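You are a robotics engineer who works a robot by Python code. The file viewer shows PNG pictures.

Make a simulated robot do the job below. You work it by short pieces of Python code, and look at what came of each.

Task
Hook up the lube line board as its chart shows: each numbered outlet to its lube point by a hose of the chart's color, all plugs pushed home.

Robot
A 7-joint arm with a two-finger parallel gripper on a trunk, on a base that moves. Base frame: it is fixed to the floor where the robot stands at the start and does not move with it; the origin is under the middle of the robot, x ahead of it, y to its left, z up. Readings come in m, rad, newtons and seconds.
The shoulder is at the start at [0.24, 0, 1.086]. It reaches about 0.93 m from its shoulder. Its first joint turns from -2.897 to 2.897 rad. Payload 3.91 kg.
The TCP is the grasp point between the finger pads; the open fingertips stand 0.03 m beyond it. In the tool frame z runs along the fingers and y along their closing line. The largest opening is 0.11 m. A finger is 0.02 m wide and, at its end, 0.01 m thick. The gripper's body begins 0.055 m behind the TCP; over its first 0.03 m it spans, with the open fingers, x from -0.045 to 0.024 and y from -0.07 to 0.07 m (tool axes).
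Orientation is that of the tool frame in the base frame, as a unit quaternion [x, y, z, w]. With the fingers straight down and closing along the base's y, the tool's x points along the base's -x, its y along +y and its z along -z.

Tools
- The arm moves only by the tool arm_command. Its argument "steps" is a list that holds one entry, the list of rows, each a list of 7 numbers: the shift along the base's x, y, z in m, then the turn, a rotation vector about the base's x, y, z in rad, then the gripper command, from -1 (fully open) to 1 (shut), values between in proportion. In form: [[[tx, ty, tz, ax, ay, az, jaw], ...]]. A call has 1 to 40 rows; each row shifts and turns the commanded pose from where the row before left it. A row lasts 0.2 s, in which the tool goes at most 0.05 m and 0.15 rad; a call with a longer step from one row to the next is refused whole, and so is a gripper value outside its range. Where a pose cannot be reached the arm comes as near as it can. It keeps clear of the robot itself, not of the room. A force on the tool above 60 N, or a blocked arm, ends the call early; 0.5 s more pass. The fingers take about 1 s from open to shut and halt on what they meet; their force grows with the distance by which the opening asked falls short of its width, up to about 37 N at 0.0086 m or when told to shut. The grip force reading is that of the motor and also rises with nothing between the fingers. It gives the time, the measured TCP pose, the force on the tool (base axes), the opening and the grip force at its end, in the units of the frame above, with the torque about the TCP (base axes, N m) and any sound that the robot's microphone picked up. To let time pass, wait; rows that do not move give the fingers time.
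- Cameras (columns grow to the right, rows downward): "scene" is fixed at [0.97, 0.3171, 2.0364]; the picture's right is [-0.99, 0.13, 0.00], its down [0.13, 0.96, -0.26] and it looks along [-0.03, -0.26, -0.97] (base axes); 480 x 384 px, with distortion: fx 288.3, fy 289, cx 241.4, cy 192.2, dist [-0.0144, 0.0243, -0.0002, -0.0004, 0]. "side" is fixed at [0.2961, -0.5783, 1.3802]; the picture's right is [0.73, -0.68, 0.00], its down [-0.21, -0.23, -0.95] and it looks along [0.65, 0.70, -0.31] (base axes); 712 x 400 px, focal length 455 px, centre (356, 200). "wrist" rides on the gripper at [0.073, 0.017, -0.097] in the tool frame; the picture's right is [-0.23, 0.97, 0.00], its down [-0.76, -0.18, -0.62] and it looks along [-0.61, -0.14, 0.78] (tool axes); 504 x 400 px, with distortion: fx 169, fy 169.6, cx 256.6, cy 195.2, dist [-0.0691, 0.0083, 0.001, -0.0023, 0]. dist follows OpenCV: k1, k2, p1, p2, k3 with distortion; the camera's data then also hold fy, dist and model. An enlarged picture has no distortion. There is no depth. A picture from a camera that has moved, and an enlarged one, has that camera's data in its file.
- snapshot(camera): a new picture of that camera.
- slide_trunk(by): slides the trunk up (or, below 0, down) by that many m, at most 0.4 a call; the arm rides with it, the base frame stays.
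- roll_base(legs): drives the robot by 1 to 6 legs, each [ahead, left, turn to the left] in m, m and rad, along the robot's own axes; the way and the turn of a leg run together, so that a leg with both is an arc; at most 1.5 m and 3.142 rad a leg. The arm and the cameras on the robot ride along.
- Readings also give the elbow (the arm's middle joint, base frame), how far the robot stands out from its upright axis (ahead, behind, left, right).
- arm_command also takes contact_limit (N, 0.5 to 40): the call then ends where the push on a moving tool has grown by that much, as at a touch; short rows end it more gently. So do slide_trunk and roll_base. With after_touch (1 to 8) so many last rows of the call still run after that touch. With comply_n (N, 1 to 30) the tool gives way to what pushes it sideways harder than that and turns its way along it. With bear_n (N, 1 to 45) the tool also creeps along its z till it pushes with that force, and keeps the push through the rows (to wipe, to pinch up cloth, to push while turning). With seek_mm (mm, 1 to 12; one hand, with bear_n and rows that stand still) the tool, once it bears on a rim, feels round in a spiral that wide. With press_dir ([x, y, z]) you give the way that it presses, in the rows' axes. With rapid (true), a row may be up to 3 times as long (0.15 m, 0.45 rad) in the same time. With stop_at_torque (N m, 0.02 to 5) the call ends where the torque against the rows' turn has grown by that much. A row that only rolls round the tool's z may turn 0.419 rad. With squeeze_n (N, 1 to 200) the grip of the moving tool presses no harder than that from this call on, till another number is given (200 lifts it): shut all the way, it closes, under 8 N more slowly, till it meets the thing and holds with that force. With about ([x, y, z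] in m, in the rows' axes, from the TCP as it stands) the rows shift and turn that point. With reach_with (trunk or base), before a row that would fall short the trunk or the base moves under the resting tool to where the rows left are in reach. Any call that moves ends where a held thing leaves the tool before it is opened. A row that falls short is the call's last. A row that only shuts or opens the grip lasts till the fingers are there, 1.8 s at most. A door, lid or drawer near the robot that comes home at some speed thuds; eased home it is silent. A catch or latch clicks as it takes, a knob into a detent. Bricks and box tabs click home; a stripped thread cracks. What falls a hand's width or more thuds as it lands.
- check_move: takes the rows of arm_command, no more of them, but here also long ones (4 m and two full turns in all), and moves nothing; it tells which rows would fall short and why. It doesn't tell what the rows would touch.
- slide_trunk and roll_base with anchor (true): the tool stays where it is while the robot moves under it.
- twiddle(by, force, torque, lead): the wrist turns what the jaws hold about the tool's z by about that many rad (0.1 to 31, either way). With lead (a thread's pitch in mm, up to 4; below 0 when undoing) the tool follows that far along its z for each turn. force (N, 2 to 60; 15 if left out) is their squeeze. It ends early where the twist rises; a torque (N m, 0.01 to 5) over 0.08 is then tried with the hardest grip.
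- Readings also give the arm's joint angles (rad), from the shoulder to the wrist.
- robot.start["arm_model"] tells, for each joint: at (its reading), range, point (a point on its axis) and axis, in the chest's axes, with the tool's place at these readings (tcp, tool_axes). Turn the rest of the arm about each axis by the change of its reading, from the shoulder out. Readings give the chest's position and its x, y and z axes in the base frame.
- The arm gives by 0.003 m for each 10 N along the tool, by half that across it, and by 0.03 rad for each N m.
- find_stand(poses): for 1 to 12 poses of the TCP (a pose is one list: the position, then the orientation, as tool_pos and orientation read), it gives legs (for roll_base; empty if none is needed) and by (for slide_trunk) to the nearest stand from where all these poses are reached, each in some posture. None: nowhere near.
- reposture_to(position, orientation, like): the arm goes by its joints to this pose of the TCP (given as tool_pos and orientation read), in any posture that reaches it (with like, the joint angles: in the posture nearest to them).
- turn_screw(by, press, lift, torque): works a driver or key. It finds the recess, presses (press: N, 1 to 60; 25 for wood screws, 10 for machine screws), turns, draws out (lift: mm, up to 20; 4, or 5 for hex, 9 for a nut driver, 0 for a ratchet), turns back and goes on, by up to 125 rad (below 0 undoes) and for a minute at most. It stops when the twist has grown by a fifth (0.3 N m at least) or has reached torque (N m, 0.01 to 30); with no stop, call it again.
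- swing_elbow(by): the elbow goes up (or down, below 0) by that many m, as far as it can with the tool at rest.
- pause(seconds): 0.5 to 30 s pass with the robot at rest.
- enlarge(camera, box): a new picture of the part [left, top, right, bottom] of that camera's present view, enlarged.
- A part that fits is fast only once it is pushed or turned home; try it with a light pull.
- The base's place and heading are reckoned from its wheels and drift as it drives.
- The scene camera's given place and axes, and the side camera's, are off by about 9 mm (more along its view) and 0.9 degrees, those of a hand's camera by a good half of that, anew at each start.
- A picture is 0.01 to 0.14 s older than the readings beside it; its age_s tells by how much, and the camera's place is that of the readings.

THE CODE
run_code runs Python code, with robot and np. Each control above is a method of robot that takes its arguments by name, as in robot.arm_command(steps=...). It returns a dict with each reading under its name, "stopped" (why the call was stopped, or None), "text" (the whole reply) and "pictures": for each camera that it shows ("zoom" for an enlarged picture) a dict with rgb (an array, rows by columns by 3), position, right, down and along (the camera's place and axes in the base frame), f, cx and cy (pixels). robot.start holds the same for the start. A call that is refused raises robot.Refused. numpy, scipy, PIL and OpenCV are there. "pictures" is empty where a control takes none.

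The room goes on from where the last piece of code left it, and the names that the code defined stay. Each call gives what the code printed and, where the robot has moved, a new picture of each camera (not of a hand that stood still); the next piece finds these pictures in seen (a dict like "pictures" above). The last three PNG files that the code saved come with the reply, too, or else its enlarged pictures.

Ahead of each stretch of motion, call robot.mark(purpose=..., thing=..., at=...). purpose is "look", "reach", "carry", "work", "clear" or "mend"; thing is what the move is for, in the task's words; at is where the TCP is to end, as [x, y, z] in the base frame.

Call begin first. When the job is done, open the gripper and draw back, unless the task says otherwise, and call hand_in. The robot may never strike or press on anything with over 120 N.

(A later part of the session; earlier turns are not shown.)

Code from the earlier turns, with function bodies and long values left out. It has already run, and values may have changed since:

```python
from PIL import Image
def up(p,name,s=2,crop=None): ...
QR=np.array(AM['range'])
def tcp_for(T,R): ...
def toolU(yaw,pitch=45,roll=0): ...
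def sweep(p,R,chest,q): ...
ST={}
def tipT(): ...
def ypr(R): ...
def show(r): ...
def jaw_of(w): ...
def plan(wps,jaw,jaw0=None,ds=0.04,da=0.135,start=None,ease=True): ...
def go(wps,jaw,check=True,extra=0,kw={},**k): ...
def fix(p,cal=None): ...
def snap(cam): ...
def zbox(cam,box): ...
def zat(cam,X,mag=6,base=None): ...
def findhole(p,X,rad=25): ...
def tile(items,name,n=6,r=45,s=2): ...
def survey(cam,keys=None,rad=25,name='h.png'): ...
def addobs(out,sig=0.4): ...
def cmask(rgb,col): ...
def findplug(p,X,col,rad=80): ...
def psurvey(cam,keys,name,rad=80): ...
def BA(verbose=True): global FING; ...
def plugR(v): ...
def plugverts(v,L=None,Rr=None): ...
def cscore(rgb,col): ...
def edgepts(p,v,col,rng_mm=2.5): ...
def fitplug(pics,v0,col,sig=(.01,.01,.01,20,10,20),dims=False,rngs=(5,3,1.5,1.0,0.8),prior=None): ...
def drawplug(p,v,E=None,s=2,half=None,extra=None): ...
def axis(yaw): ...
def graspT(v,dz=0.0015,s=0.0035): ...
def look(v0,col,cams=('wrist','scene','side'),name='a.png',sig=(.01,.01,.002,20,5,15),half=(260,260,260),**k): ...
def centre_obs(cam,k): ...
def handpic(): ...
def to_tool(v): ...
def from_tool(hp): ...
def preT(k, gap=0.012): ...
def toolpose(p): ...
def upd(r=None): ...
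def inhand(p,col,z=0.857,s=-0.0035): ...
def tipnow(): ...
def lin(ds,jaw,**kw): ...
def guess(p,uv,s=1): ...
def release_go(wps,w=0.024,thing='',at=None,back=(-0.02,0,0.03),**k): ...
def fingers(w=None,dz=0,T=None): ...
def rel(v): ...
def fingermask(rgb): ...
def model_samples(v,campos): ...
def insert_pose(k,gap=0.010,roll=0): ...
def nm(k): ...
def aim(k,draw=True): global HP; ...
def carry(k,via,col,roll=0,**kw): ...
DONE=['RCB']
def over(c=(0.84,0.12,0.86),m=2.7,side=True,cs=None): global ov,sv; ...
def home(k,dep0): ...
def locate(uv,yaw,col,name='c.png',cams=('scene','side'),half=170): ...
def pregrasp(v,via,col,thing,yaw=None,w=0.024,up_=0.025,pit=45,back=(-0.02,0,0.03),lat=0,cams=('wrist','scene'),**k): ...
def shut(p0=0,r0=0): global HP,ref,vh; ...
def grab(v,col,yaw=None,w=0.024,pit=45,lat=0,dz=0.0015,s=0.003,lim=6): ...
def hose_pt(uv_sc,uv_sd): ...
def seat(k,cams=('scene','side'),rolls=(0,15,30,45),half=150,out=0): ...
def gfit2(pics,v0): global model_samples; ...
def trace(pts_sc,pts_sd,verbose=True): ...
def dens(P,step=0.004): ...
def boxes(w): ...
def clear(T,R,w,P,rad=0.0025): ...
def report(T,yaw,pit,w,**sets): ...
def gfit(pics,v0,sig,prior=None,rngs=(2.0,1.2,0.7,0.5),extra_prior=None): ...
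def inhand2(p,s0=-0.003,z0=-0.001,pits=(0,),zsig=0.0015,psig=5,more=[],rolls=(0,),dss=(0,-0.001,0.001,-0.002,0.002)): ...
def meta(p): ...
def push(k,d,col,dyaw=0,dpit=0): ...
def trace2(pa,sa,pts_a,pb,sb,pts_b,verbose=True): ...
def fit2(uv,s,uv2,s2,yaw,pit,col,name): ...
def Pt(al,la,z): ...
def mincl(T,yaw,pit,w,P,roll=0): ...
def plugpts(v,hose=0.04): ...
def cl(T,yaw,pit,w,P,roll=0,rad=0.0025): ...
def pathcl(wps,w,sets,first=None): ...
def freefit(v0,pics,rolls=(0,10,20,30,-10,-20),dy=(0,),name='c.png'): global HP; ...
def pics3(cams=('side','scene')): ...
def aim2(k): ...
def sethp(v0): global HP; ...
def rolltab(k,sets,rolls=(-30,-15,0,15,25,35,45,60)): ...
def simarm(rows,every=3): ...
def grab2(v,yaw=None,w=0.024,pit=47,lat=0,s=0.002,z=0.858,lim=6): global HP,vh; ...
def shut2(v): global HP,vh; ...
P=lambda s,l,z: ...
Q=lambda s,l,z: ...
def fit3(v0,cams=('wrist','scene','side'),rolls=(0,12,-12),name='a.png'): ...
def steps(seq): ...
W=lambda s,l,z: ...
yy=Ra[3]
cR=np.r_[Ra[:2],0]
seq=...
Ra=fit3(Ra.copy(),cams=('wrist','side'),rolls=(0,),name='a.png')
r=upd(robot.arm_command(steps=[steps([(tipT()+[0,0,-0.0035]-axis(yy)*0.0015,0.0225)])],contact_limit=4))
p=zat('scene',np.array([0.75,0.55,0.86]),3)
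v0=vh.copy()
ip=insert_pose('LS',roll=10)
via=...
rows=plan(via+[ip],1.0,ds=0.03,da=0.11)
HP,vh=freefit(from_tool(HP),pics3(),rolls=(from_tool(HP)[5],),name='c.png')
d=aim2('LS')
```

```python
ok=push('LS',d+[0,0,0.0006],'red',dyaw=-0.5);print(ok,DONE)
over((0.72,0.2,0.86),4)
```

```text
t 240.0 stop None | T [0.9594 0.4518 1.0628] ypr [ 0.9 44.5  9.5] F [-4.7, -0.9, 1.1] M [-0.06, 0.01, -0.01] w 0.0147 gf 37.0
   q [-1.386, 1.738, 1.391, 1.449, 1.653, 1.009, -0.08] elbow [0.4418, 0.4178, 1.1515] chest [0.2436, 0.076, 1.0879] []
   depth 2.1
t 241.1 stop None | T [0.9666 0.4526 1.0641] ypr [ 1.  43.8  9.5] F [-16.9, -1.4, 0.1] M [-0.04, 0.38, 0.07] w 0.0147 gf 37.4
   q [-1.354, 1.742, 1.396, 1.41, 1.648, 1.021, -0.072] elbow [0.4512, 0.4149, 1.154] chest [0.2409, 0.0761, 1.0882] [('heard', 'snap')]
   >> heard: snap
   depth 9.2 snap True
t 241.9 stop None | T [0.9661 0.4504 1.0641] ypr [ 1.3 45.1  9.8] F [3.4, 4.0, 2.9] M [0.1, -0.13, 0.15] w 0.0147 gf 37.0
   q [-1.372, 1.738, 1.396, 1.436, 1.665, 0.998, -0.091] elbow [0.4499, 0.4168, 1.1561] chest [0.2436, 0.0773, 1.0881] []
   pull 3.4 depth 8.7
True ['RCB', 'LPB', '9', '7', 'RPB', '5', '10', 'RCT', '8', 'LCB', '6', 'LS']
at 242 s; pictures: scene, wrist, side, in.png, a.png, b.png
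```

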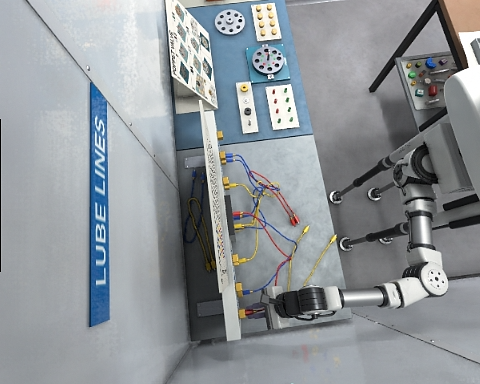

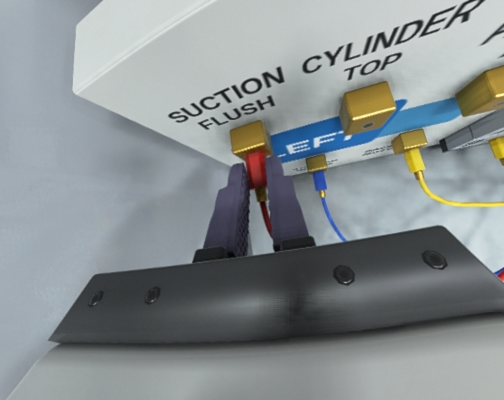

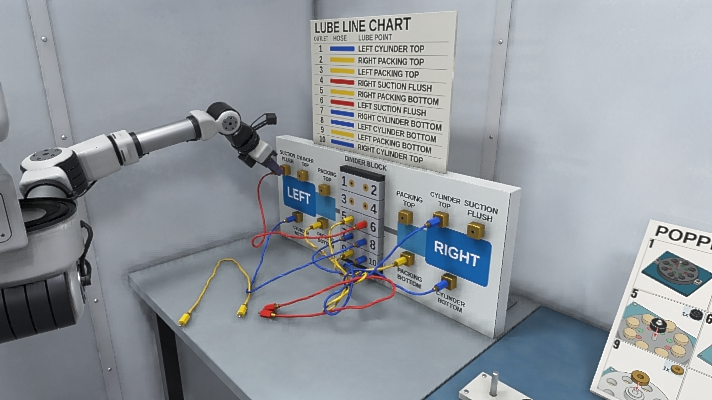

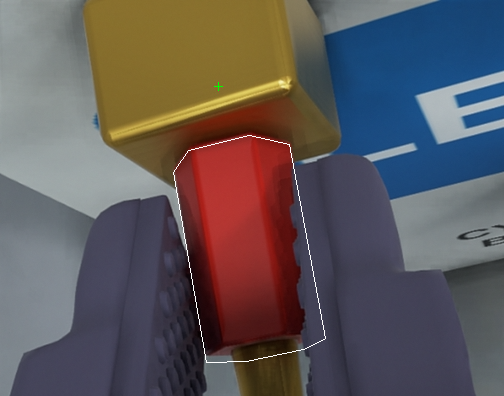

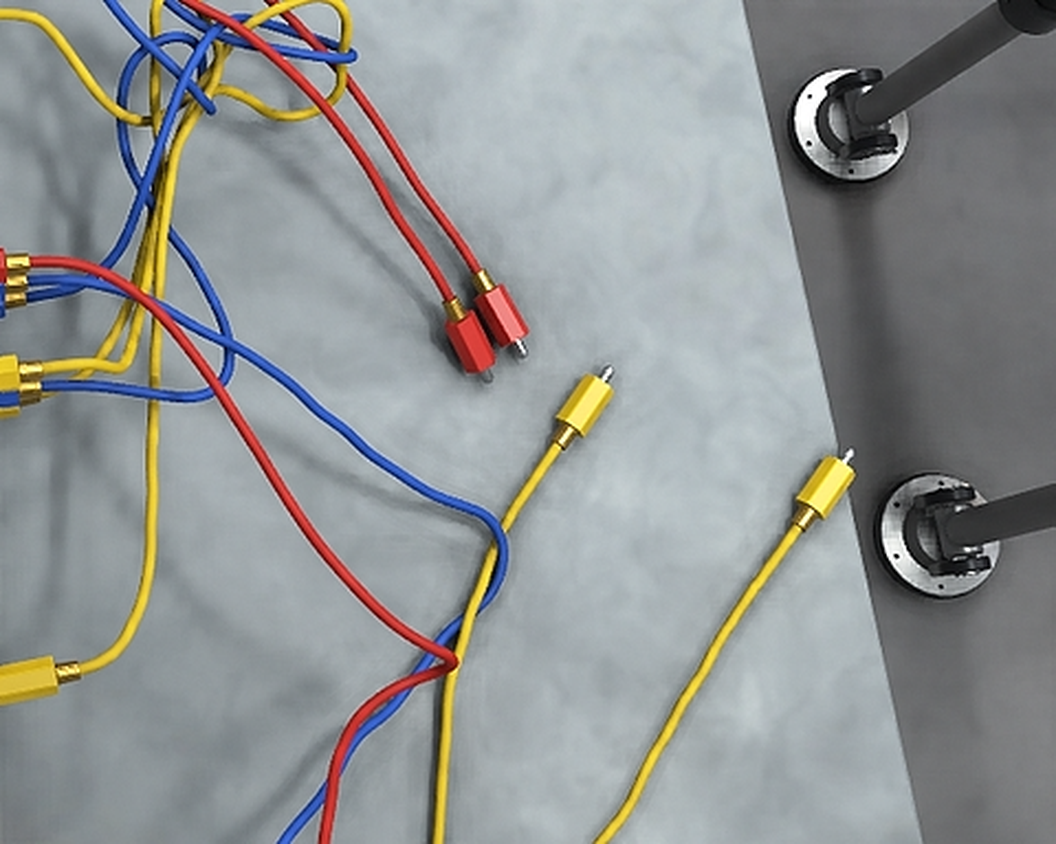

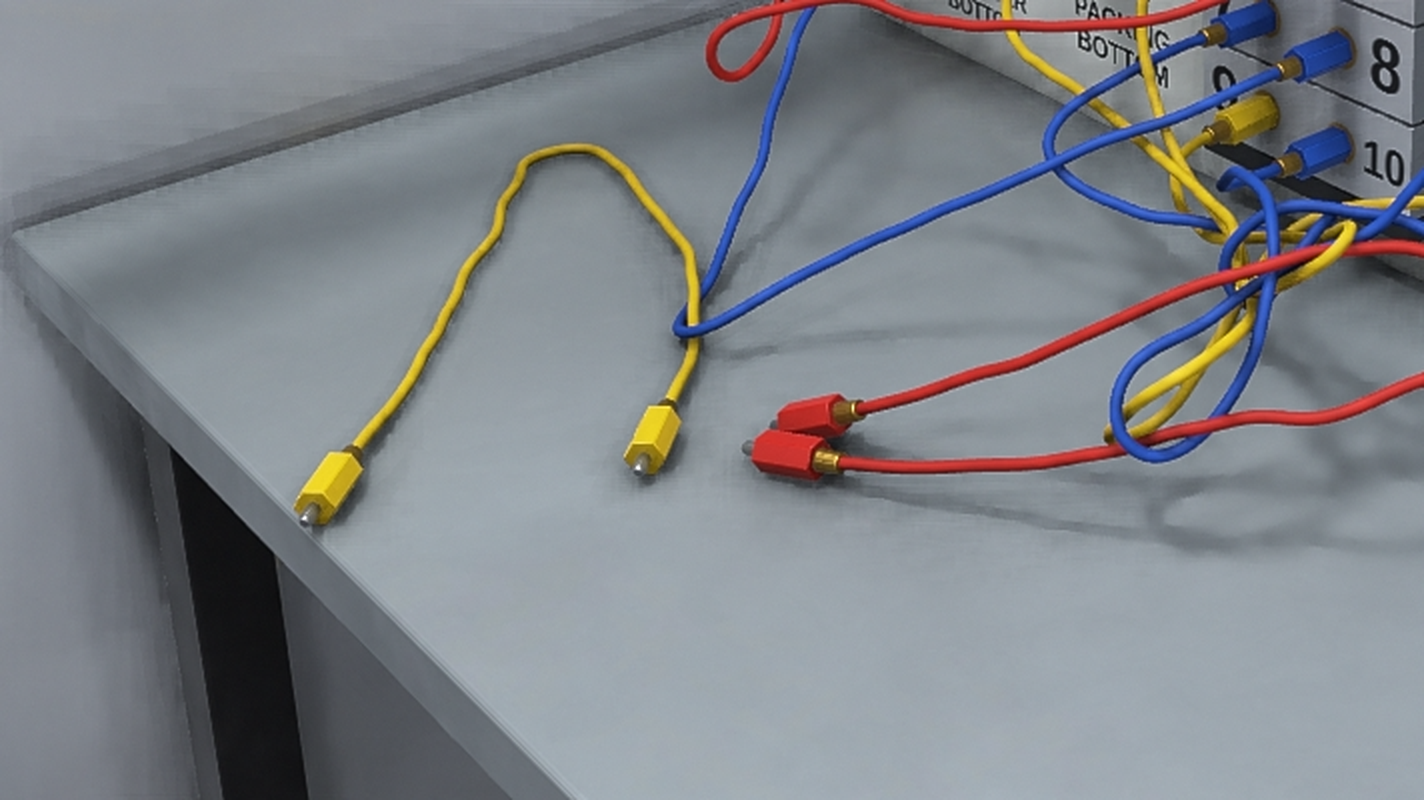

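```python
vv,im=seat('LS');Image.fromarray(im).save('c.png')
Y2=locate((826,488),-133,'y',name='a.png');Y1=locate((585,405),-128,'y',name='b.png')
print(QR.round(2).tolist())
back=-ST['R'][:,2]*0.035;y0=ypr(ST['R'])
for pit in(25,35,45):
  for yaw in(Y2[3],Y2[3]+15):
    T=np.r_[Y2[:2],0.858]
    wps=[(tipT()+back,*y0),([0.84,0.42,1.10],-25,40,5),([0.70,0.34,1.02],-85,pit,0),(T+[0,0,0.03]-axis(yaw)*0.015,yaw,pit),(T,yaw,pit)]
    rows=plan(wps,0);print(pit,round(yaw),len(rows),robot.check_move(steps=[rows])['text'][:420])
```

```text
LS front-hole mm [ 0.8 -0.3  1. ] ypr [-0.4 -1.9 12.8] med 0.42 57
plug [   0.5881    0.2461    0.8568 -134.2039    1.2178   -3.0955] sd [0.0001 0.0002 0.0001 0.5443 0.8132 0.6792] rms 0.5 [65, 55]
plug [   0.6917    0.1955    0.8566 -132.7434    2.1478    1.4035] sd [0.0001 0.0002 0.0001 0.4137 0.7217 0.7989] rms 0.44 [64, 52]
[[-2.86, 2.86], [-1.15, 2.16], [-2.57, 2.57], [0.03, 2.57], [-2.86, 2.86], [-2.01, 2.01], [-3.0, 3.0]]
25 -134 25 every row is in reach
25 -119 22 every row is in reach
35 -134 25 every row is in reach
35 -119 22 every row is in reach
45 -134 25 every row is in reach
45 -119 22 every row is in reach
at 242 s; pictures: scene, wrist, side, c.png, a.png, b.png
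```

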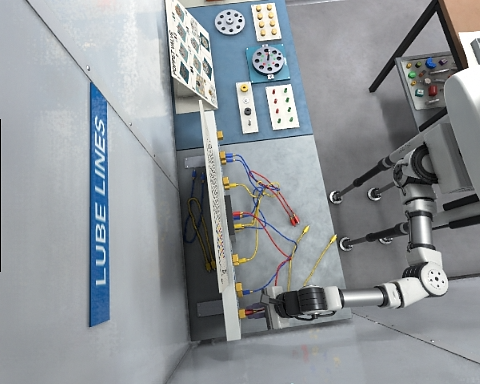

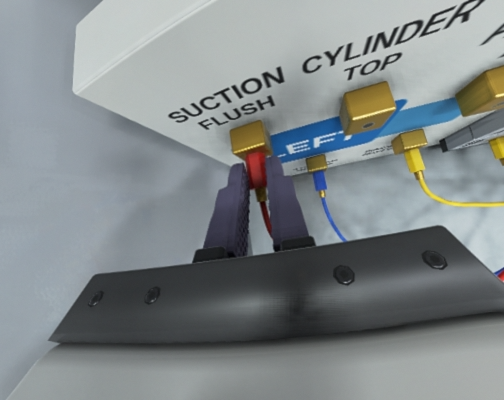

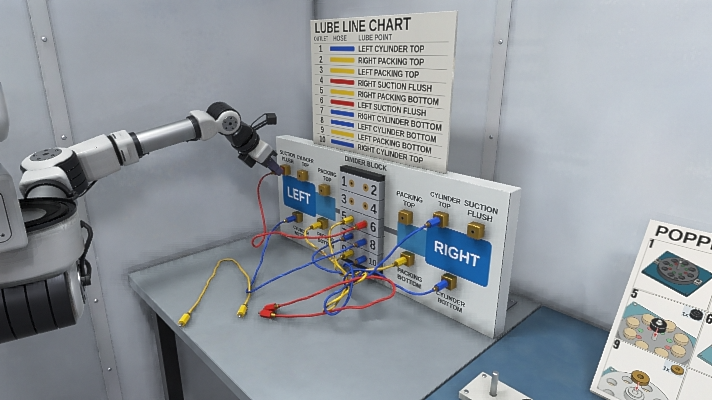

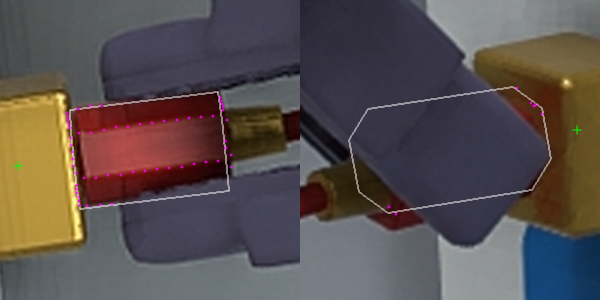

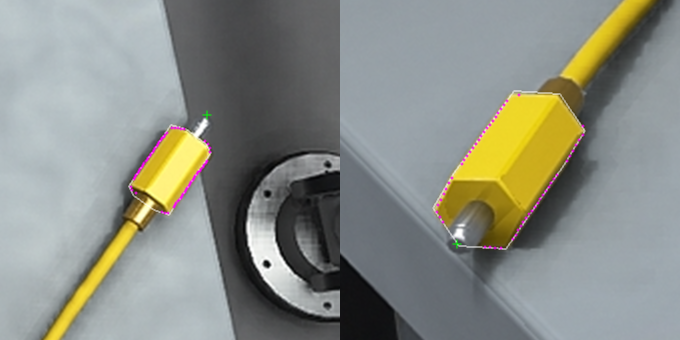

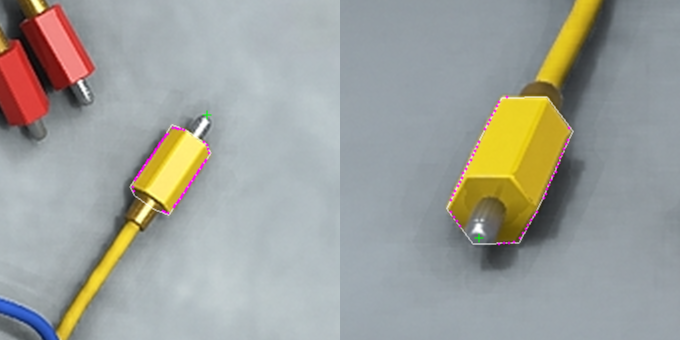

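```python
h6=trace2(zat('scene',np.array((0.8,0.26,0.9)),2.7),2.2,[(300,215),(350,232),(400,272),(440,335),(490,410),(540,445),(585,468),(545,490),(515,530),(510,620)],zat('side',np.array((0.8,0.26,0.9)),2.8),2,[(1185,188),(1140,210),(1080,228),(1000,236),(900,236),(820,230),(760,212),(700,215),(640,235),(612,265),(625,293),(655,280),(672,235),(672,180),(655,110),(635,40),(627,0)],False);print(h6.round(3).tolist())
h6=dens([(0.98,0.123,1.0),(0.944,0.123,1.0),(0.91,0.13,0.995),(0.88,0.155,0.985),(0.855,0.195,0.975),(0.83,0.235,0.975),(0.80,0.262,0.975),(0.775,0.275,0.955),(0.785,0.28,0.925),(0.805,0.29,0.94),(0.822,0.31,0.975),(0.84,0.36,1.0),(0.87,0.41,1.035),(0.91,0.445,1.06),(0.977,0.451,1.065)])
pit=38;yaw=Y2[3];T=np.r_[Y2[:2],0.858]
wps=[([0.87,0.385,1.115],-12,42,6),([0.76,0.30,1.085],-50,38,0),([0.655,0.265,0.985],-100,pit,0),(T+[0,0,0.03]-axis(yaw)*0.015,yaw,pit)]
rows=plan([(tipT()+back,*y0)]+wps,0);simarm(rows,2);pathcl(wps,0.024,dict(h6=h6),first=back)
```

```text
[[0.934, 0.124, 0.997], [0.904, 0.137, 0.988], [0.877, 0.164, 0.982], [0.856, 0.205, 0.975], [0.833, 0.254, 0.975], [0.805, 0.279, 0.974], [0.778, 0.295, 0.956], [0.805, 0.305, 0.961], [0.825, 0.326, 0.947], [0.844, 0.375, 1.007]]
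0 tcp [0.928 0.444 1.103] elbow [0.432 0.417 1.162] wrist [0.783 0.416 1.246] q [-1.41  1.76  1.37  1.48  1.64  1.02 -0.1 ] 
2 tcp [0.869 0.403 1.134] elbow [0.385 0.424 1.17 ] wrist [0.727 0.401 1.283] q [-1.55  1.77  1.25  1.65  1.47  1.12 -0.  ] 
4 tcp [0.819 0.363 1.135] elbow [0.357 0.43  1.152] wrist [0.69  0.401 1.29 ] q [-1.62  1.71  1.16  1.74  1.28  1.23  0.2 ] 
6 tcp [0.778 0.332 1.123] elbow [0.347 0.434 1.128] wrist [0.673 0.406 1.283] q [-1.65  1.64  1.12  1.78  1.12  1.37  0.42] 
8 tcp [0.743 0.312 1.106] elbow [0.344 0.436 1.104] wrist [0.666 0.412 1.267] q [-1.65  1.57  1.1   1.81  1.02  1.51  0.65] 
10 tcp [0.711 0.3   1.081] elbow [0.342 0.436 1.078] wrist [0.664 0.417 1.242] q [-1.66  1.5   1.11  1.83  0.96  1.64  0.87] 
12 tcp [0.684 0.291 1.047] elbow [0.345 0.435 1.052] wrist [0.67  0.416 1.209] q [-1.65  1.43  1.14  1.86  0.94  1.77  1.08] 
14 tcp [0.659 0.284 1.01 ] elbow [0.349 0.432 1.028] wrist [0.68  0.408 1.172] q [-1.65  1.37  1.19  1.88  0.95  1.89  1.29] 
16 tcp [0.637 0.277 0.97 ] elbow [0.353 0.427 1.004] wrist [0.69  0.392 1.132] q [-1.64  1.31  1.26  1.92  1.    2.    1.5 ] 
18 tcp [0.616 0.271 0.924] elbow [0.349 0.429 1.012] wrist [0.698 0.367 1.085] q [-1.65  1.35  1.42  1.96  1.06  2.01  1.78] 
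19 tcp [0.611 0.27  0.912] elbow [0.349 0.429 1.014] wrist [0.699 0.361 1.073] q [-1.65  1.36  1.46  1.97  1.08  2.01  1.85] 
h6 7.2 tipR [ 0.959  0.45   1.072  1.328 45.074  9.786]
at 242 s; pictures: 1356_zoom.png, 1358_zoom.png
```

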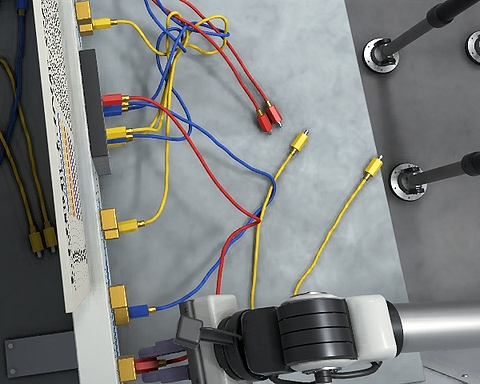

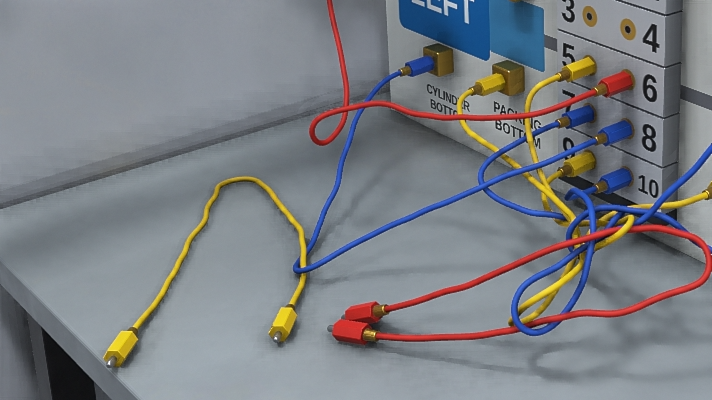

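```python
pit=37;yaw=Y2[3]+6
wps[-1]=(T+[0,0,0.028]-axis(yaw)*0.012,yaw,pit)
r=release_go(wps,0.026,'yellow hose plug for LEFT PACKING TOP',at=tcp_for(T,toolU(yaw,pit)),back=back)
if r: Y2=fit3(Y2.copy(),cams=('wrist','side'),rolls=(0,),name='a.png');vv,im=seat('LS');Image.fromarray(im).save('c.png')
```

```text
opened 0.0267
t 247.5 stop None | T [0.5958 0.2573 0.8854] ypr [-128.9   36.5    0. ] F [0.2, 0.2, -0.9] M [0.01, -0.03, 0.01] w 0.0267 gf 0.1
   q [-1.702, 1.618, 1.625, 2.002, 0.956, 1.737, 1.923] elbow [0.33, 0.4348, 1.0995] chest [0.2439, 0.0767, 1.0848] []
fit [   0.5882    0.2471    0.856  -134.914    -0.6301   -2.5541] rel [ 12.7   0.5 -29.4] 0.42 175
LS front-hole mm [ 0.3  0.  -0.4] ypr [0.8 2.1 7.8] med 0.44 128
at 248 s; pictures: scene, wrist, side, a.png, c.png
```

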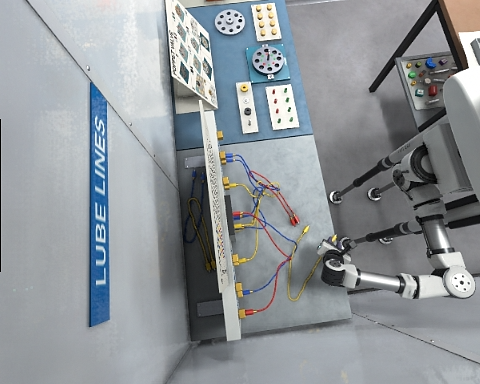

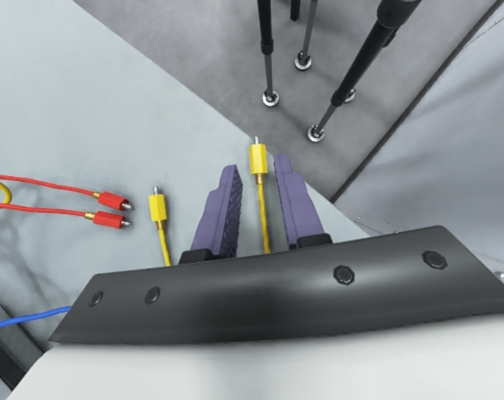

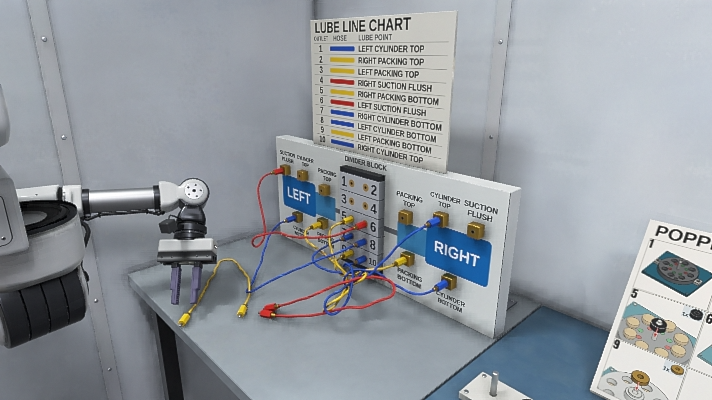

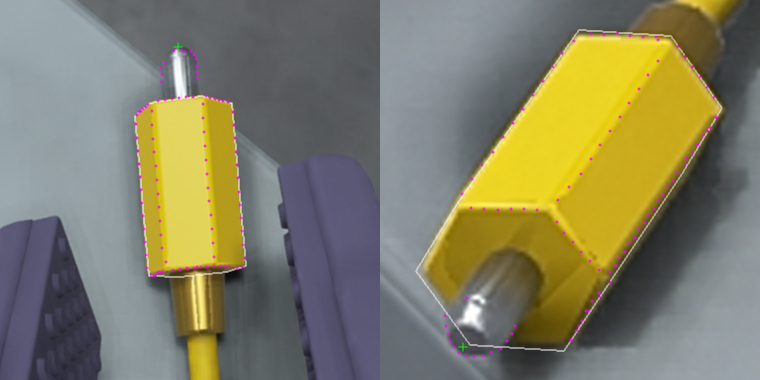

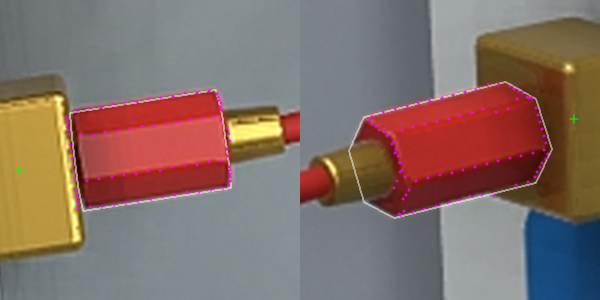

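```python
if grab2(Y2,yaw=Y2[3]+3,w=0.026,pit=38,s=0.002,z=0.8575):
    ip=insert_pose('LPT');print(ip)
    via=[([0.60,0.262,0.90],-125,38),([0.66,0.285,1.01],-88,38),([0.77,0.29,1.075],-40,38),([0.88,0.285,1.075],-8,38),([0.93,0.282,1.052],ip[1],ip[2])]
    rows=plan(via+[ip],1.0,ds=0.03,da=0.13);print(len(rows));simarm(rows,4);pathcl(via+[ip],0.015,dict(h6=h6))
```

```text
t 249.2 stop None | T [0.5863 0.2447 0.8558] ypr [-131.8   38.2   -0.3] F [-0.5, 0.2, -0.7] M [-0.01, 0.0, -0.01] w 0.0267 gf 0.1
   q [-1.688, 1.573, 1.686, 2.028, 1.007, 1.726, 1.946] elbow [0.3352, 0.4385, 1.0817] chest [0.2439, 0.0767, 1.0849] []
t 249.9 stop None | T [0.5863 0.2447 0.8557] ypr [-131.8   38.2   -0.3] F [0.0, 0.4, 0.4] M [-0.02, 0.02, 0.01] w 0.0144 gf 37.2
   q [-1.688, 1.573, 1.686, 2.028, 1.007, 1.726, 1.946] elbow [0.3352, 0.4385, 1.0817] chest [0.2439, 0.0767, 1.0849] []
fit [   0.5885    0.247     0.8559 -131.2101   -0.5484    1.8631] rel [-3.2  0.1  0.2] med 0.6 155
(array([0.949 , 0.2809, 1.045 ]), np.float64(-0.08454669125875325), np.float64(38.72609795152875), 0)
21
0 tcp [0.603 0.266 0.896] elbow [0.331 0.437 1.089] wrist [0.684 0.363 1.057] q [-1.7   1.59  1.65  2.01  0.97  1.74  1.93] 
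4 tcp [0.637 0.297 0.995] elbow [0.308 0.431 1.139] wrist [0.669 0.419 1.156] q [-1.77  1.72  1.49  1.89  0.75  1.67  1.65] 
8 tcp [0.683 0.305 1.06 ] elbow [0.288 0.418 1.185] wrist [0.648 0.426 1.222] q [-1.83  1.84  1.4   1.87  0.64  1.41  1.25] 
12 tcp [0.745 0.303 1.098] elbow [0.293 0.396 1.245] wrist [0.654 0.391 1.259] q [-1.83  2.02  1.41  1.9   0.64  1.07  0.8 ] 
16 tcp [0.837 0.291 1.099] elbow [0.357 0.376 1.286] wrist [0.714 0.321 1.26 ] q [-1.64  2.16  1.5   1.9   0.99  0.78  0.01] 
20 tcp [0.93  0.281 1.068] elbow [0.453 0.362 1.276] wrist [0.802 0.281 1.228] q [-1.32  2.15  1.69  1.72  1.29  0.75 -0.45] 
h6 77.2 wrist [   0.586    0.245    0.856 -131.789   38.18    -0.269]
at 250 s; pictures: scene, wrist, side, c.png
```

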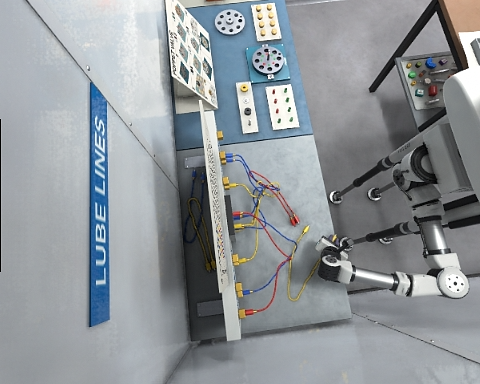

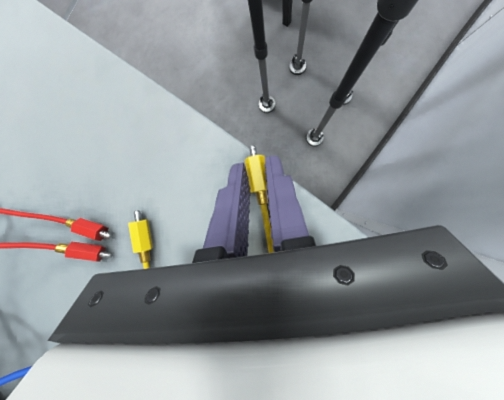

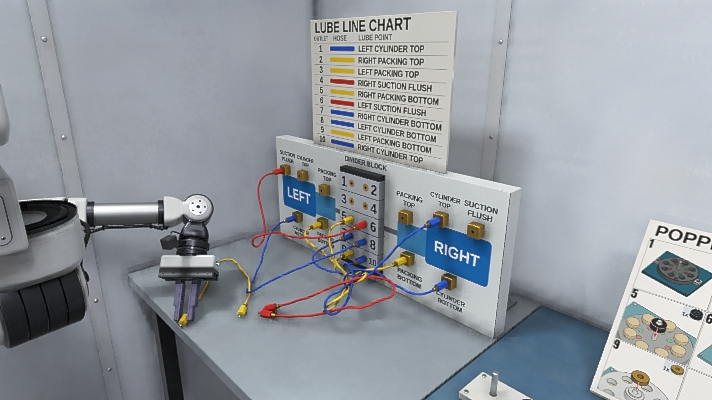

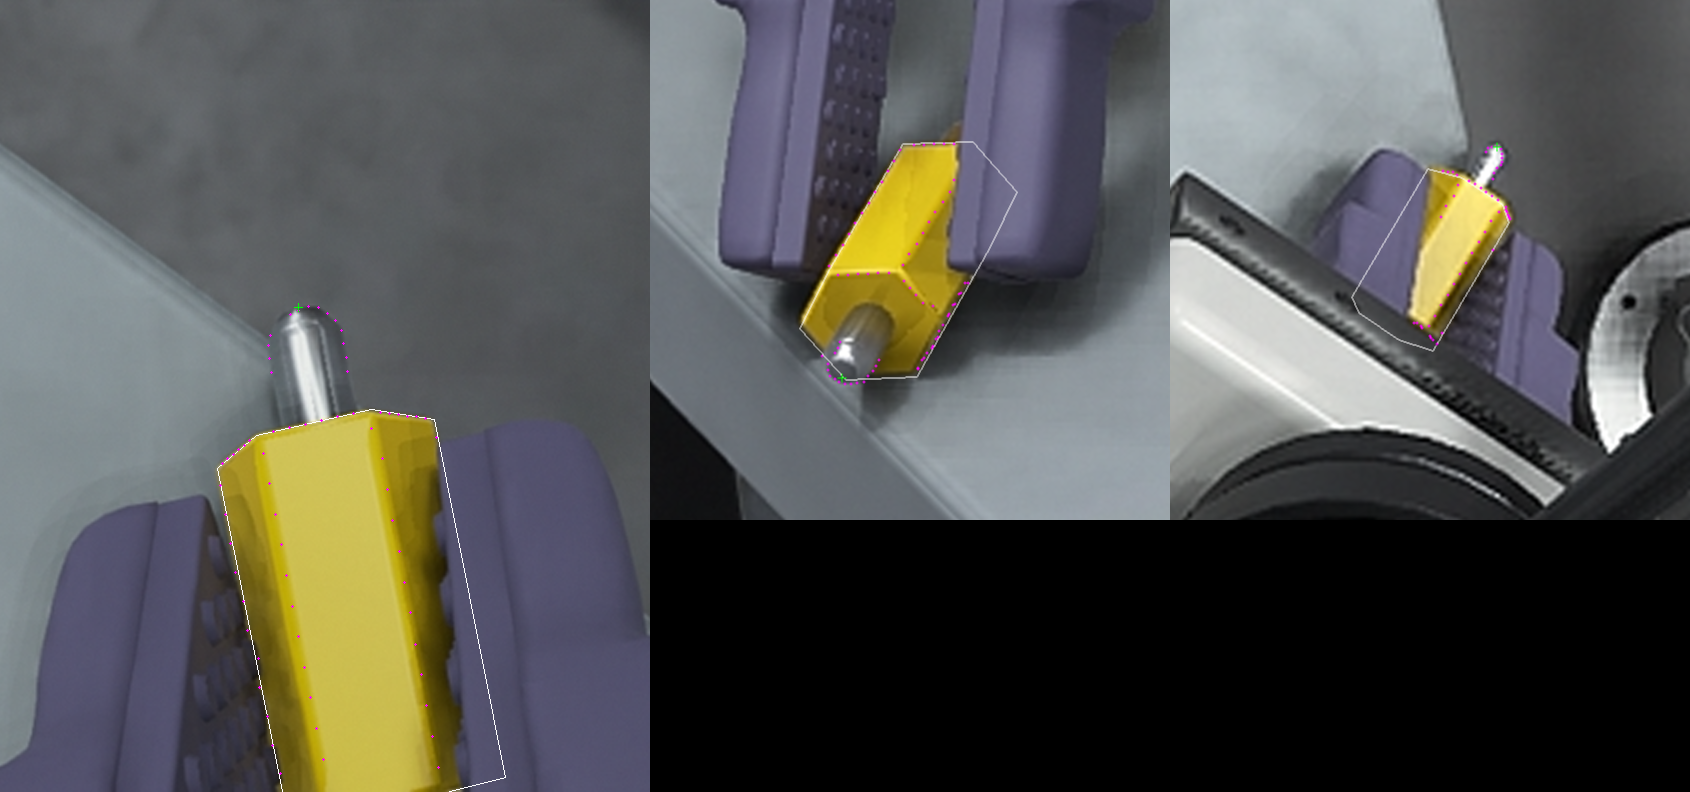

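```python
d=carry('LPT',via,'yellow',da=0.13)
HP,vh=freefit(from_tool(HP),pics3(),rolls=(from_tool(HP)[5],),name='c.png');d=aim2('LPT')
over((0.76,0.28,0.9),3)
```

```text
t 254.7 stop None | T [0.949  0.2803 1.0448] ypr [-0.1 38.4 -0.1] F [0.1, 0.1, -1.4] M [0.0, -0.03, 0.0] w 0.0145 gf 36.8
   q [-1.316, 1.876, 1.464, 1.721, 1.555, 1.023, -0.503] elbow [0.4633, 0.4007, 1.2004] chest [0.2432, 0.0758, 1.0879] []
hole-tip mm [10.8  0.4  0.3] by map [10.1  0.7  0.3] plug ypr [ 0.5 -0.3  2.1]
fit [ 0.9449  0.2809  1.0476 -0.8776 -0.4879  1.9125] rel [-4.   0.6  2.9] med 0.53 137
hole-tip: wrist [11.4  0.8 -2.1] map [10.9  0.8 -2.3]
at 255 s; pictures: scene, wrist, side, c.png, a.png, b.png
```

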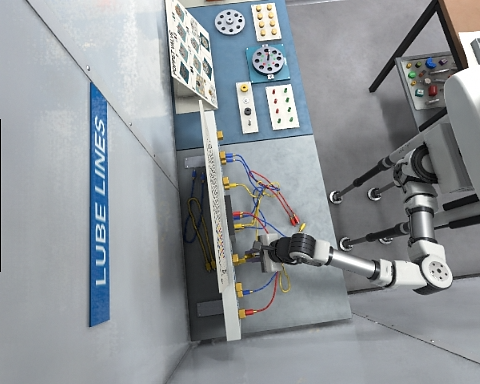

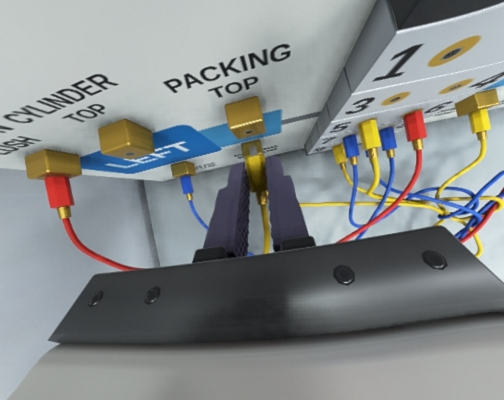

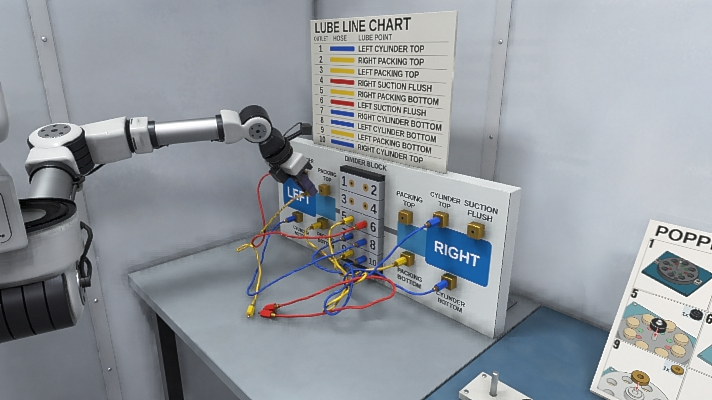

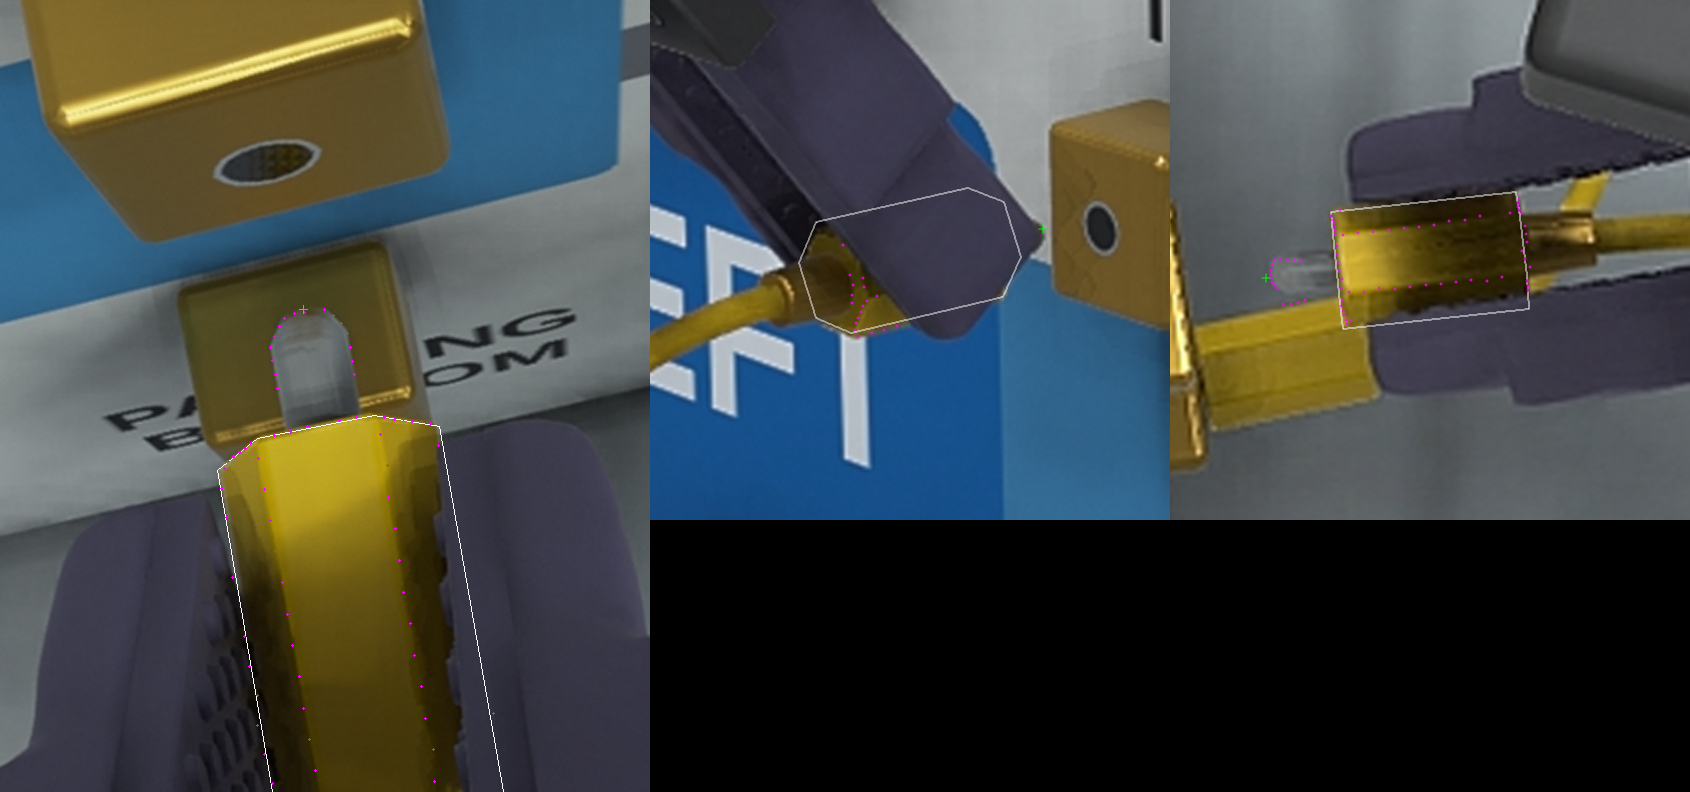

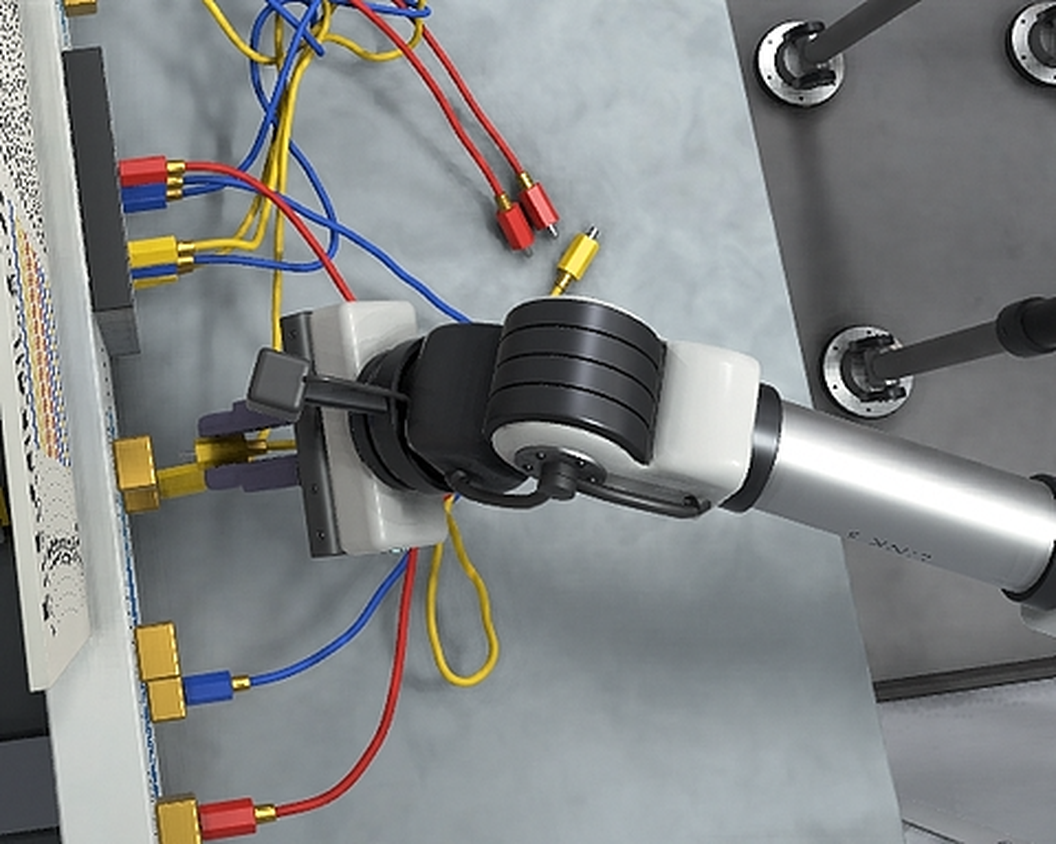

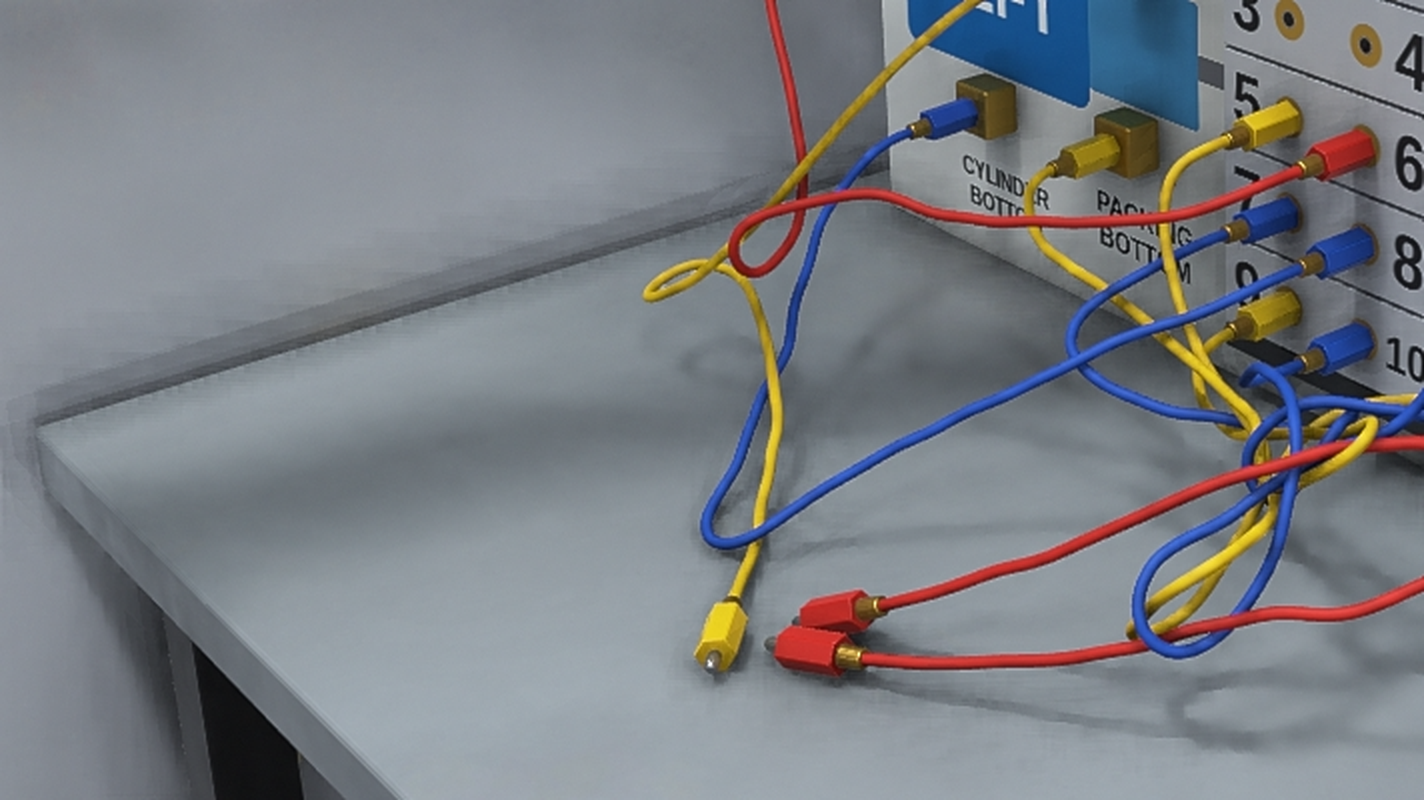

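```python
ps=zat('side',vh[:3]);fe=vh[:3]-plugR(vh)[:,0]*0.023
im=drawplug(ps,vh,s=5,half=400,extra=[fe,fe-[0,0,0.0025]]);Image.fromarray(im).save('a.png')
```

```text
at 255 s; pictures: a.png
```

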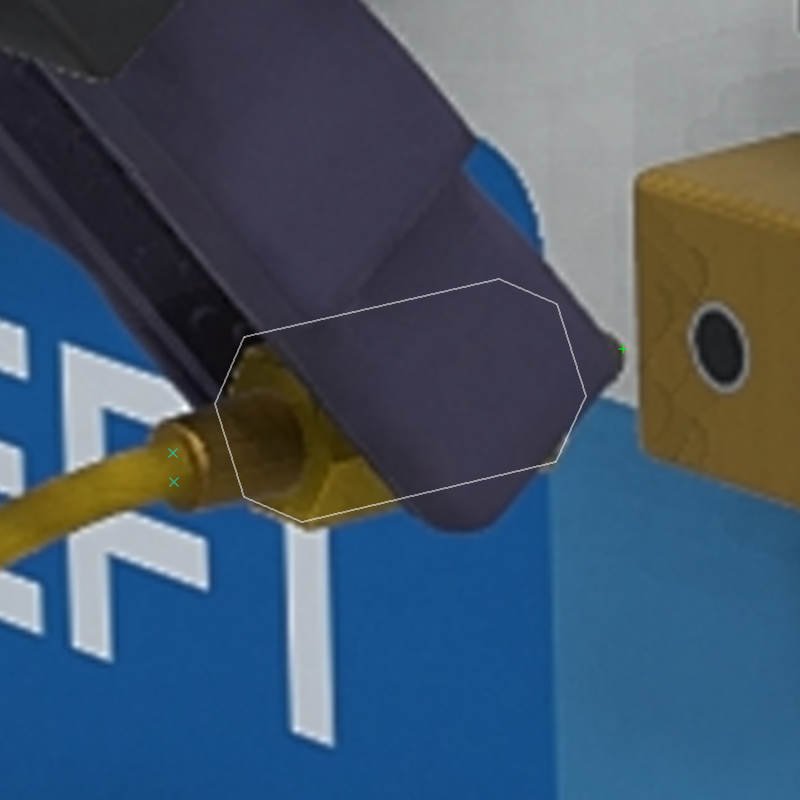

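```python
v0=vh.copy();v0[2]-=0.0012;v0[0]+=0.0003;sethp(v0)
ok=push('LPT',d+[-0.0003,0,0.0012],'yellow',dyaw=0.6);print(ok,DONE)
over((0.76,0.22,0.88),4)
```

```text
t 256.4 stop None | T [0.9627 0.282  1.0444] ypr [ 0.5 37.9 -0.1] F [-5.8, -1.2, -2.0] M [0.01, 0.2, 0.0] w 0.0144 gf 37.2
   q [-1.269, 1.874, 1.482, 1.66, 1.553, 1.031, -0.492] elbow [0.4769, 0.394, 1.1961] chest [0.2431, 0.0758, 1.0879] []
   depth 2.6
t 257.4 stop None | T [0.9701 0.281  1.0441] ypr [ 0.7 37.1 -0. ] F [-22.1, -0.4, -3.0] M [-0.02, 0.46, 0.03] w 0.0144 gf 36.9
   q [-1.241, 1.874, 1.489, 1.623, 1.543, 1.047, -0.48] elbow [0.4863, 0.3919, 1.1981] chest [0.2417, 0.0768, 1.0878] [('heard', 'snap')]
   >> heard: snap
   depth 10.0 snap True
t 258.3 stop None | T [0.9697 0.2808 1.0445] ypr [ 0.7 38.   0.1] F [0.7, 3.4, -2.9] M [0.03, 0.07, 0.11] w 0.0144 gf 36.8
   q [-1.255, 1.876, 1.487, 1.646, 1.56, 1.03, -0.497] elbow [0.4791, 0.3903, 1.1989] chest [0.2426, 0.0763, 1.0883] []
   pull 0.7 depth 9.6
True ['RCB', 'LPB', '9', '7', 'RPB', '5', '10', 'RCT', '8', 'LCB', '6', 'LS', 'LPT']
at 258 s; pictures: scene, wrist, side, in.png, a.png, b.png
```

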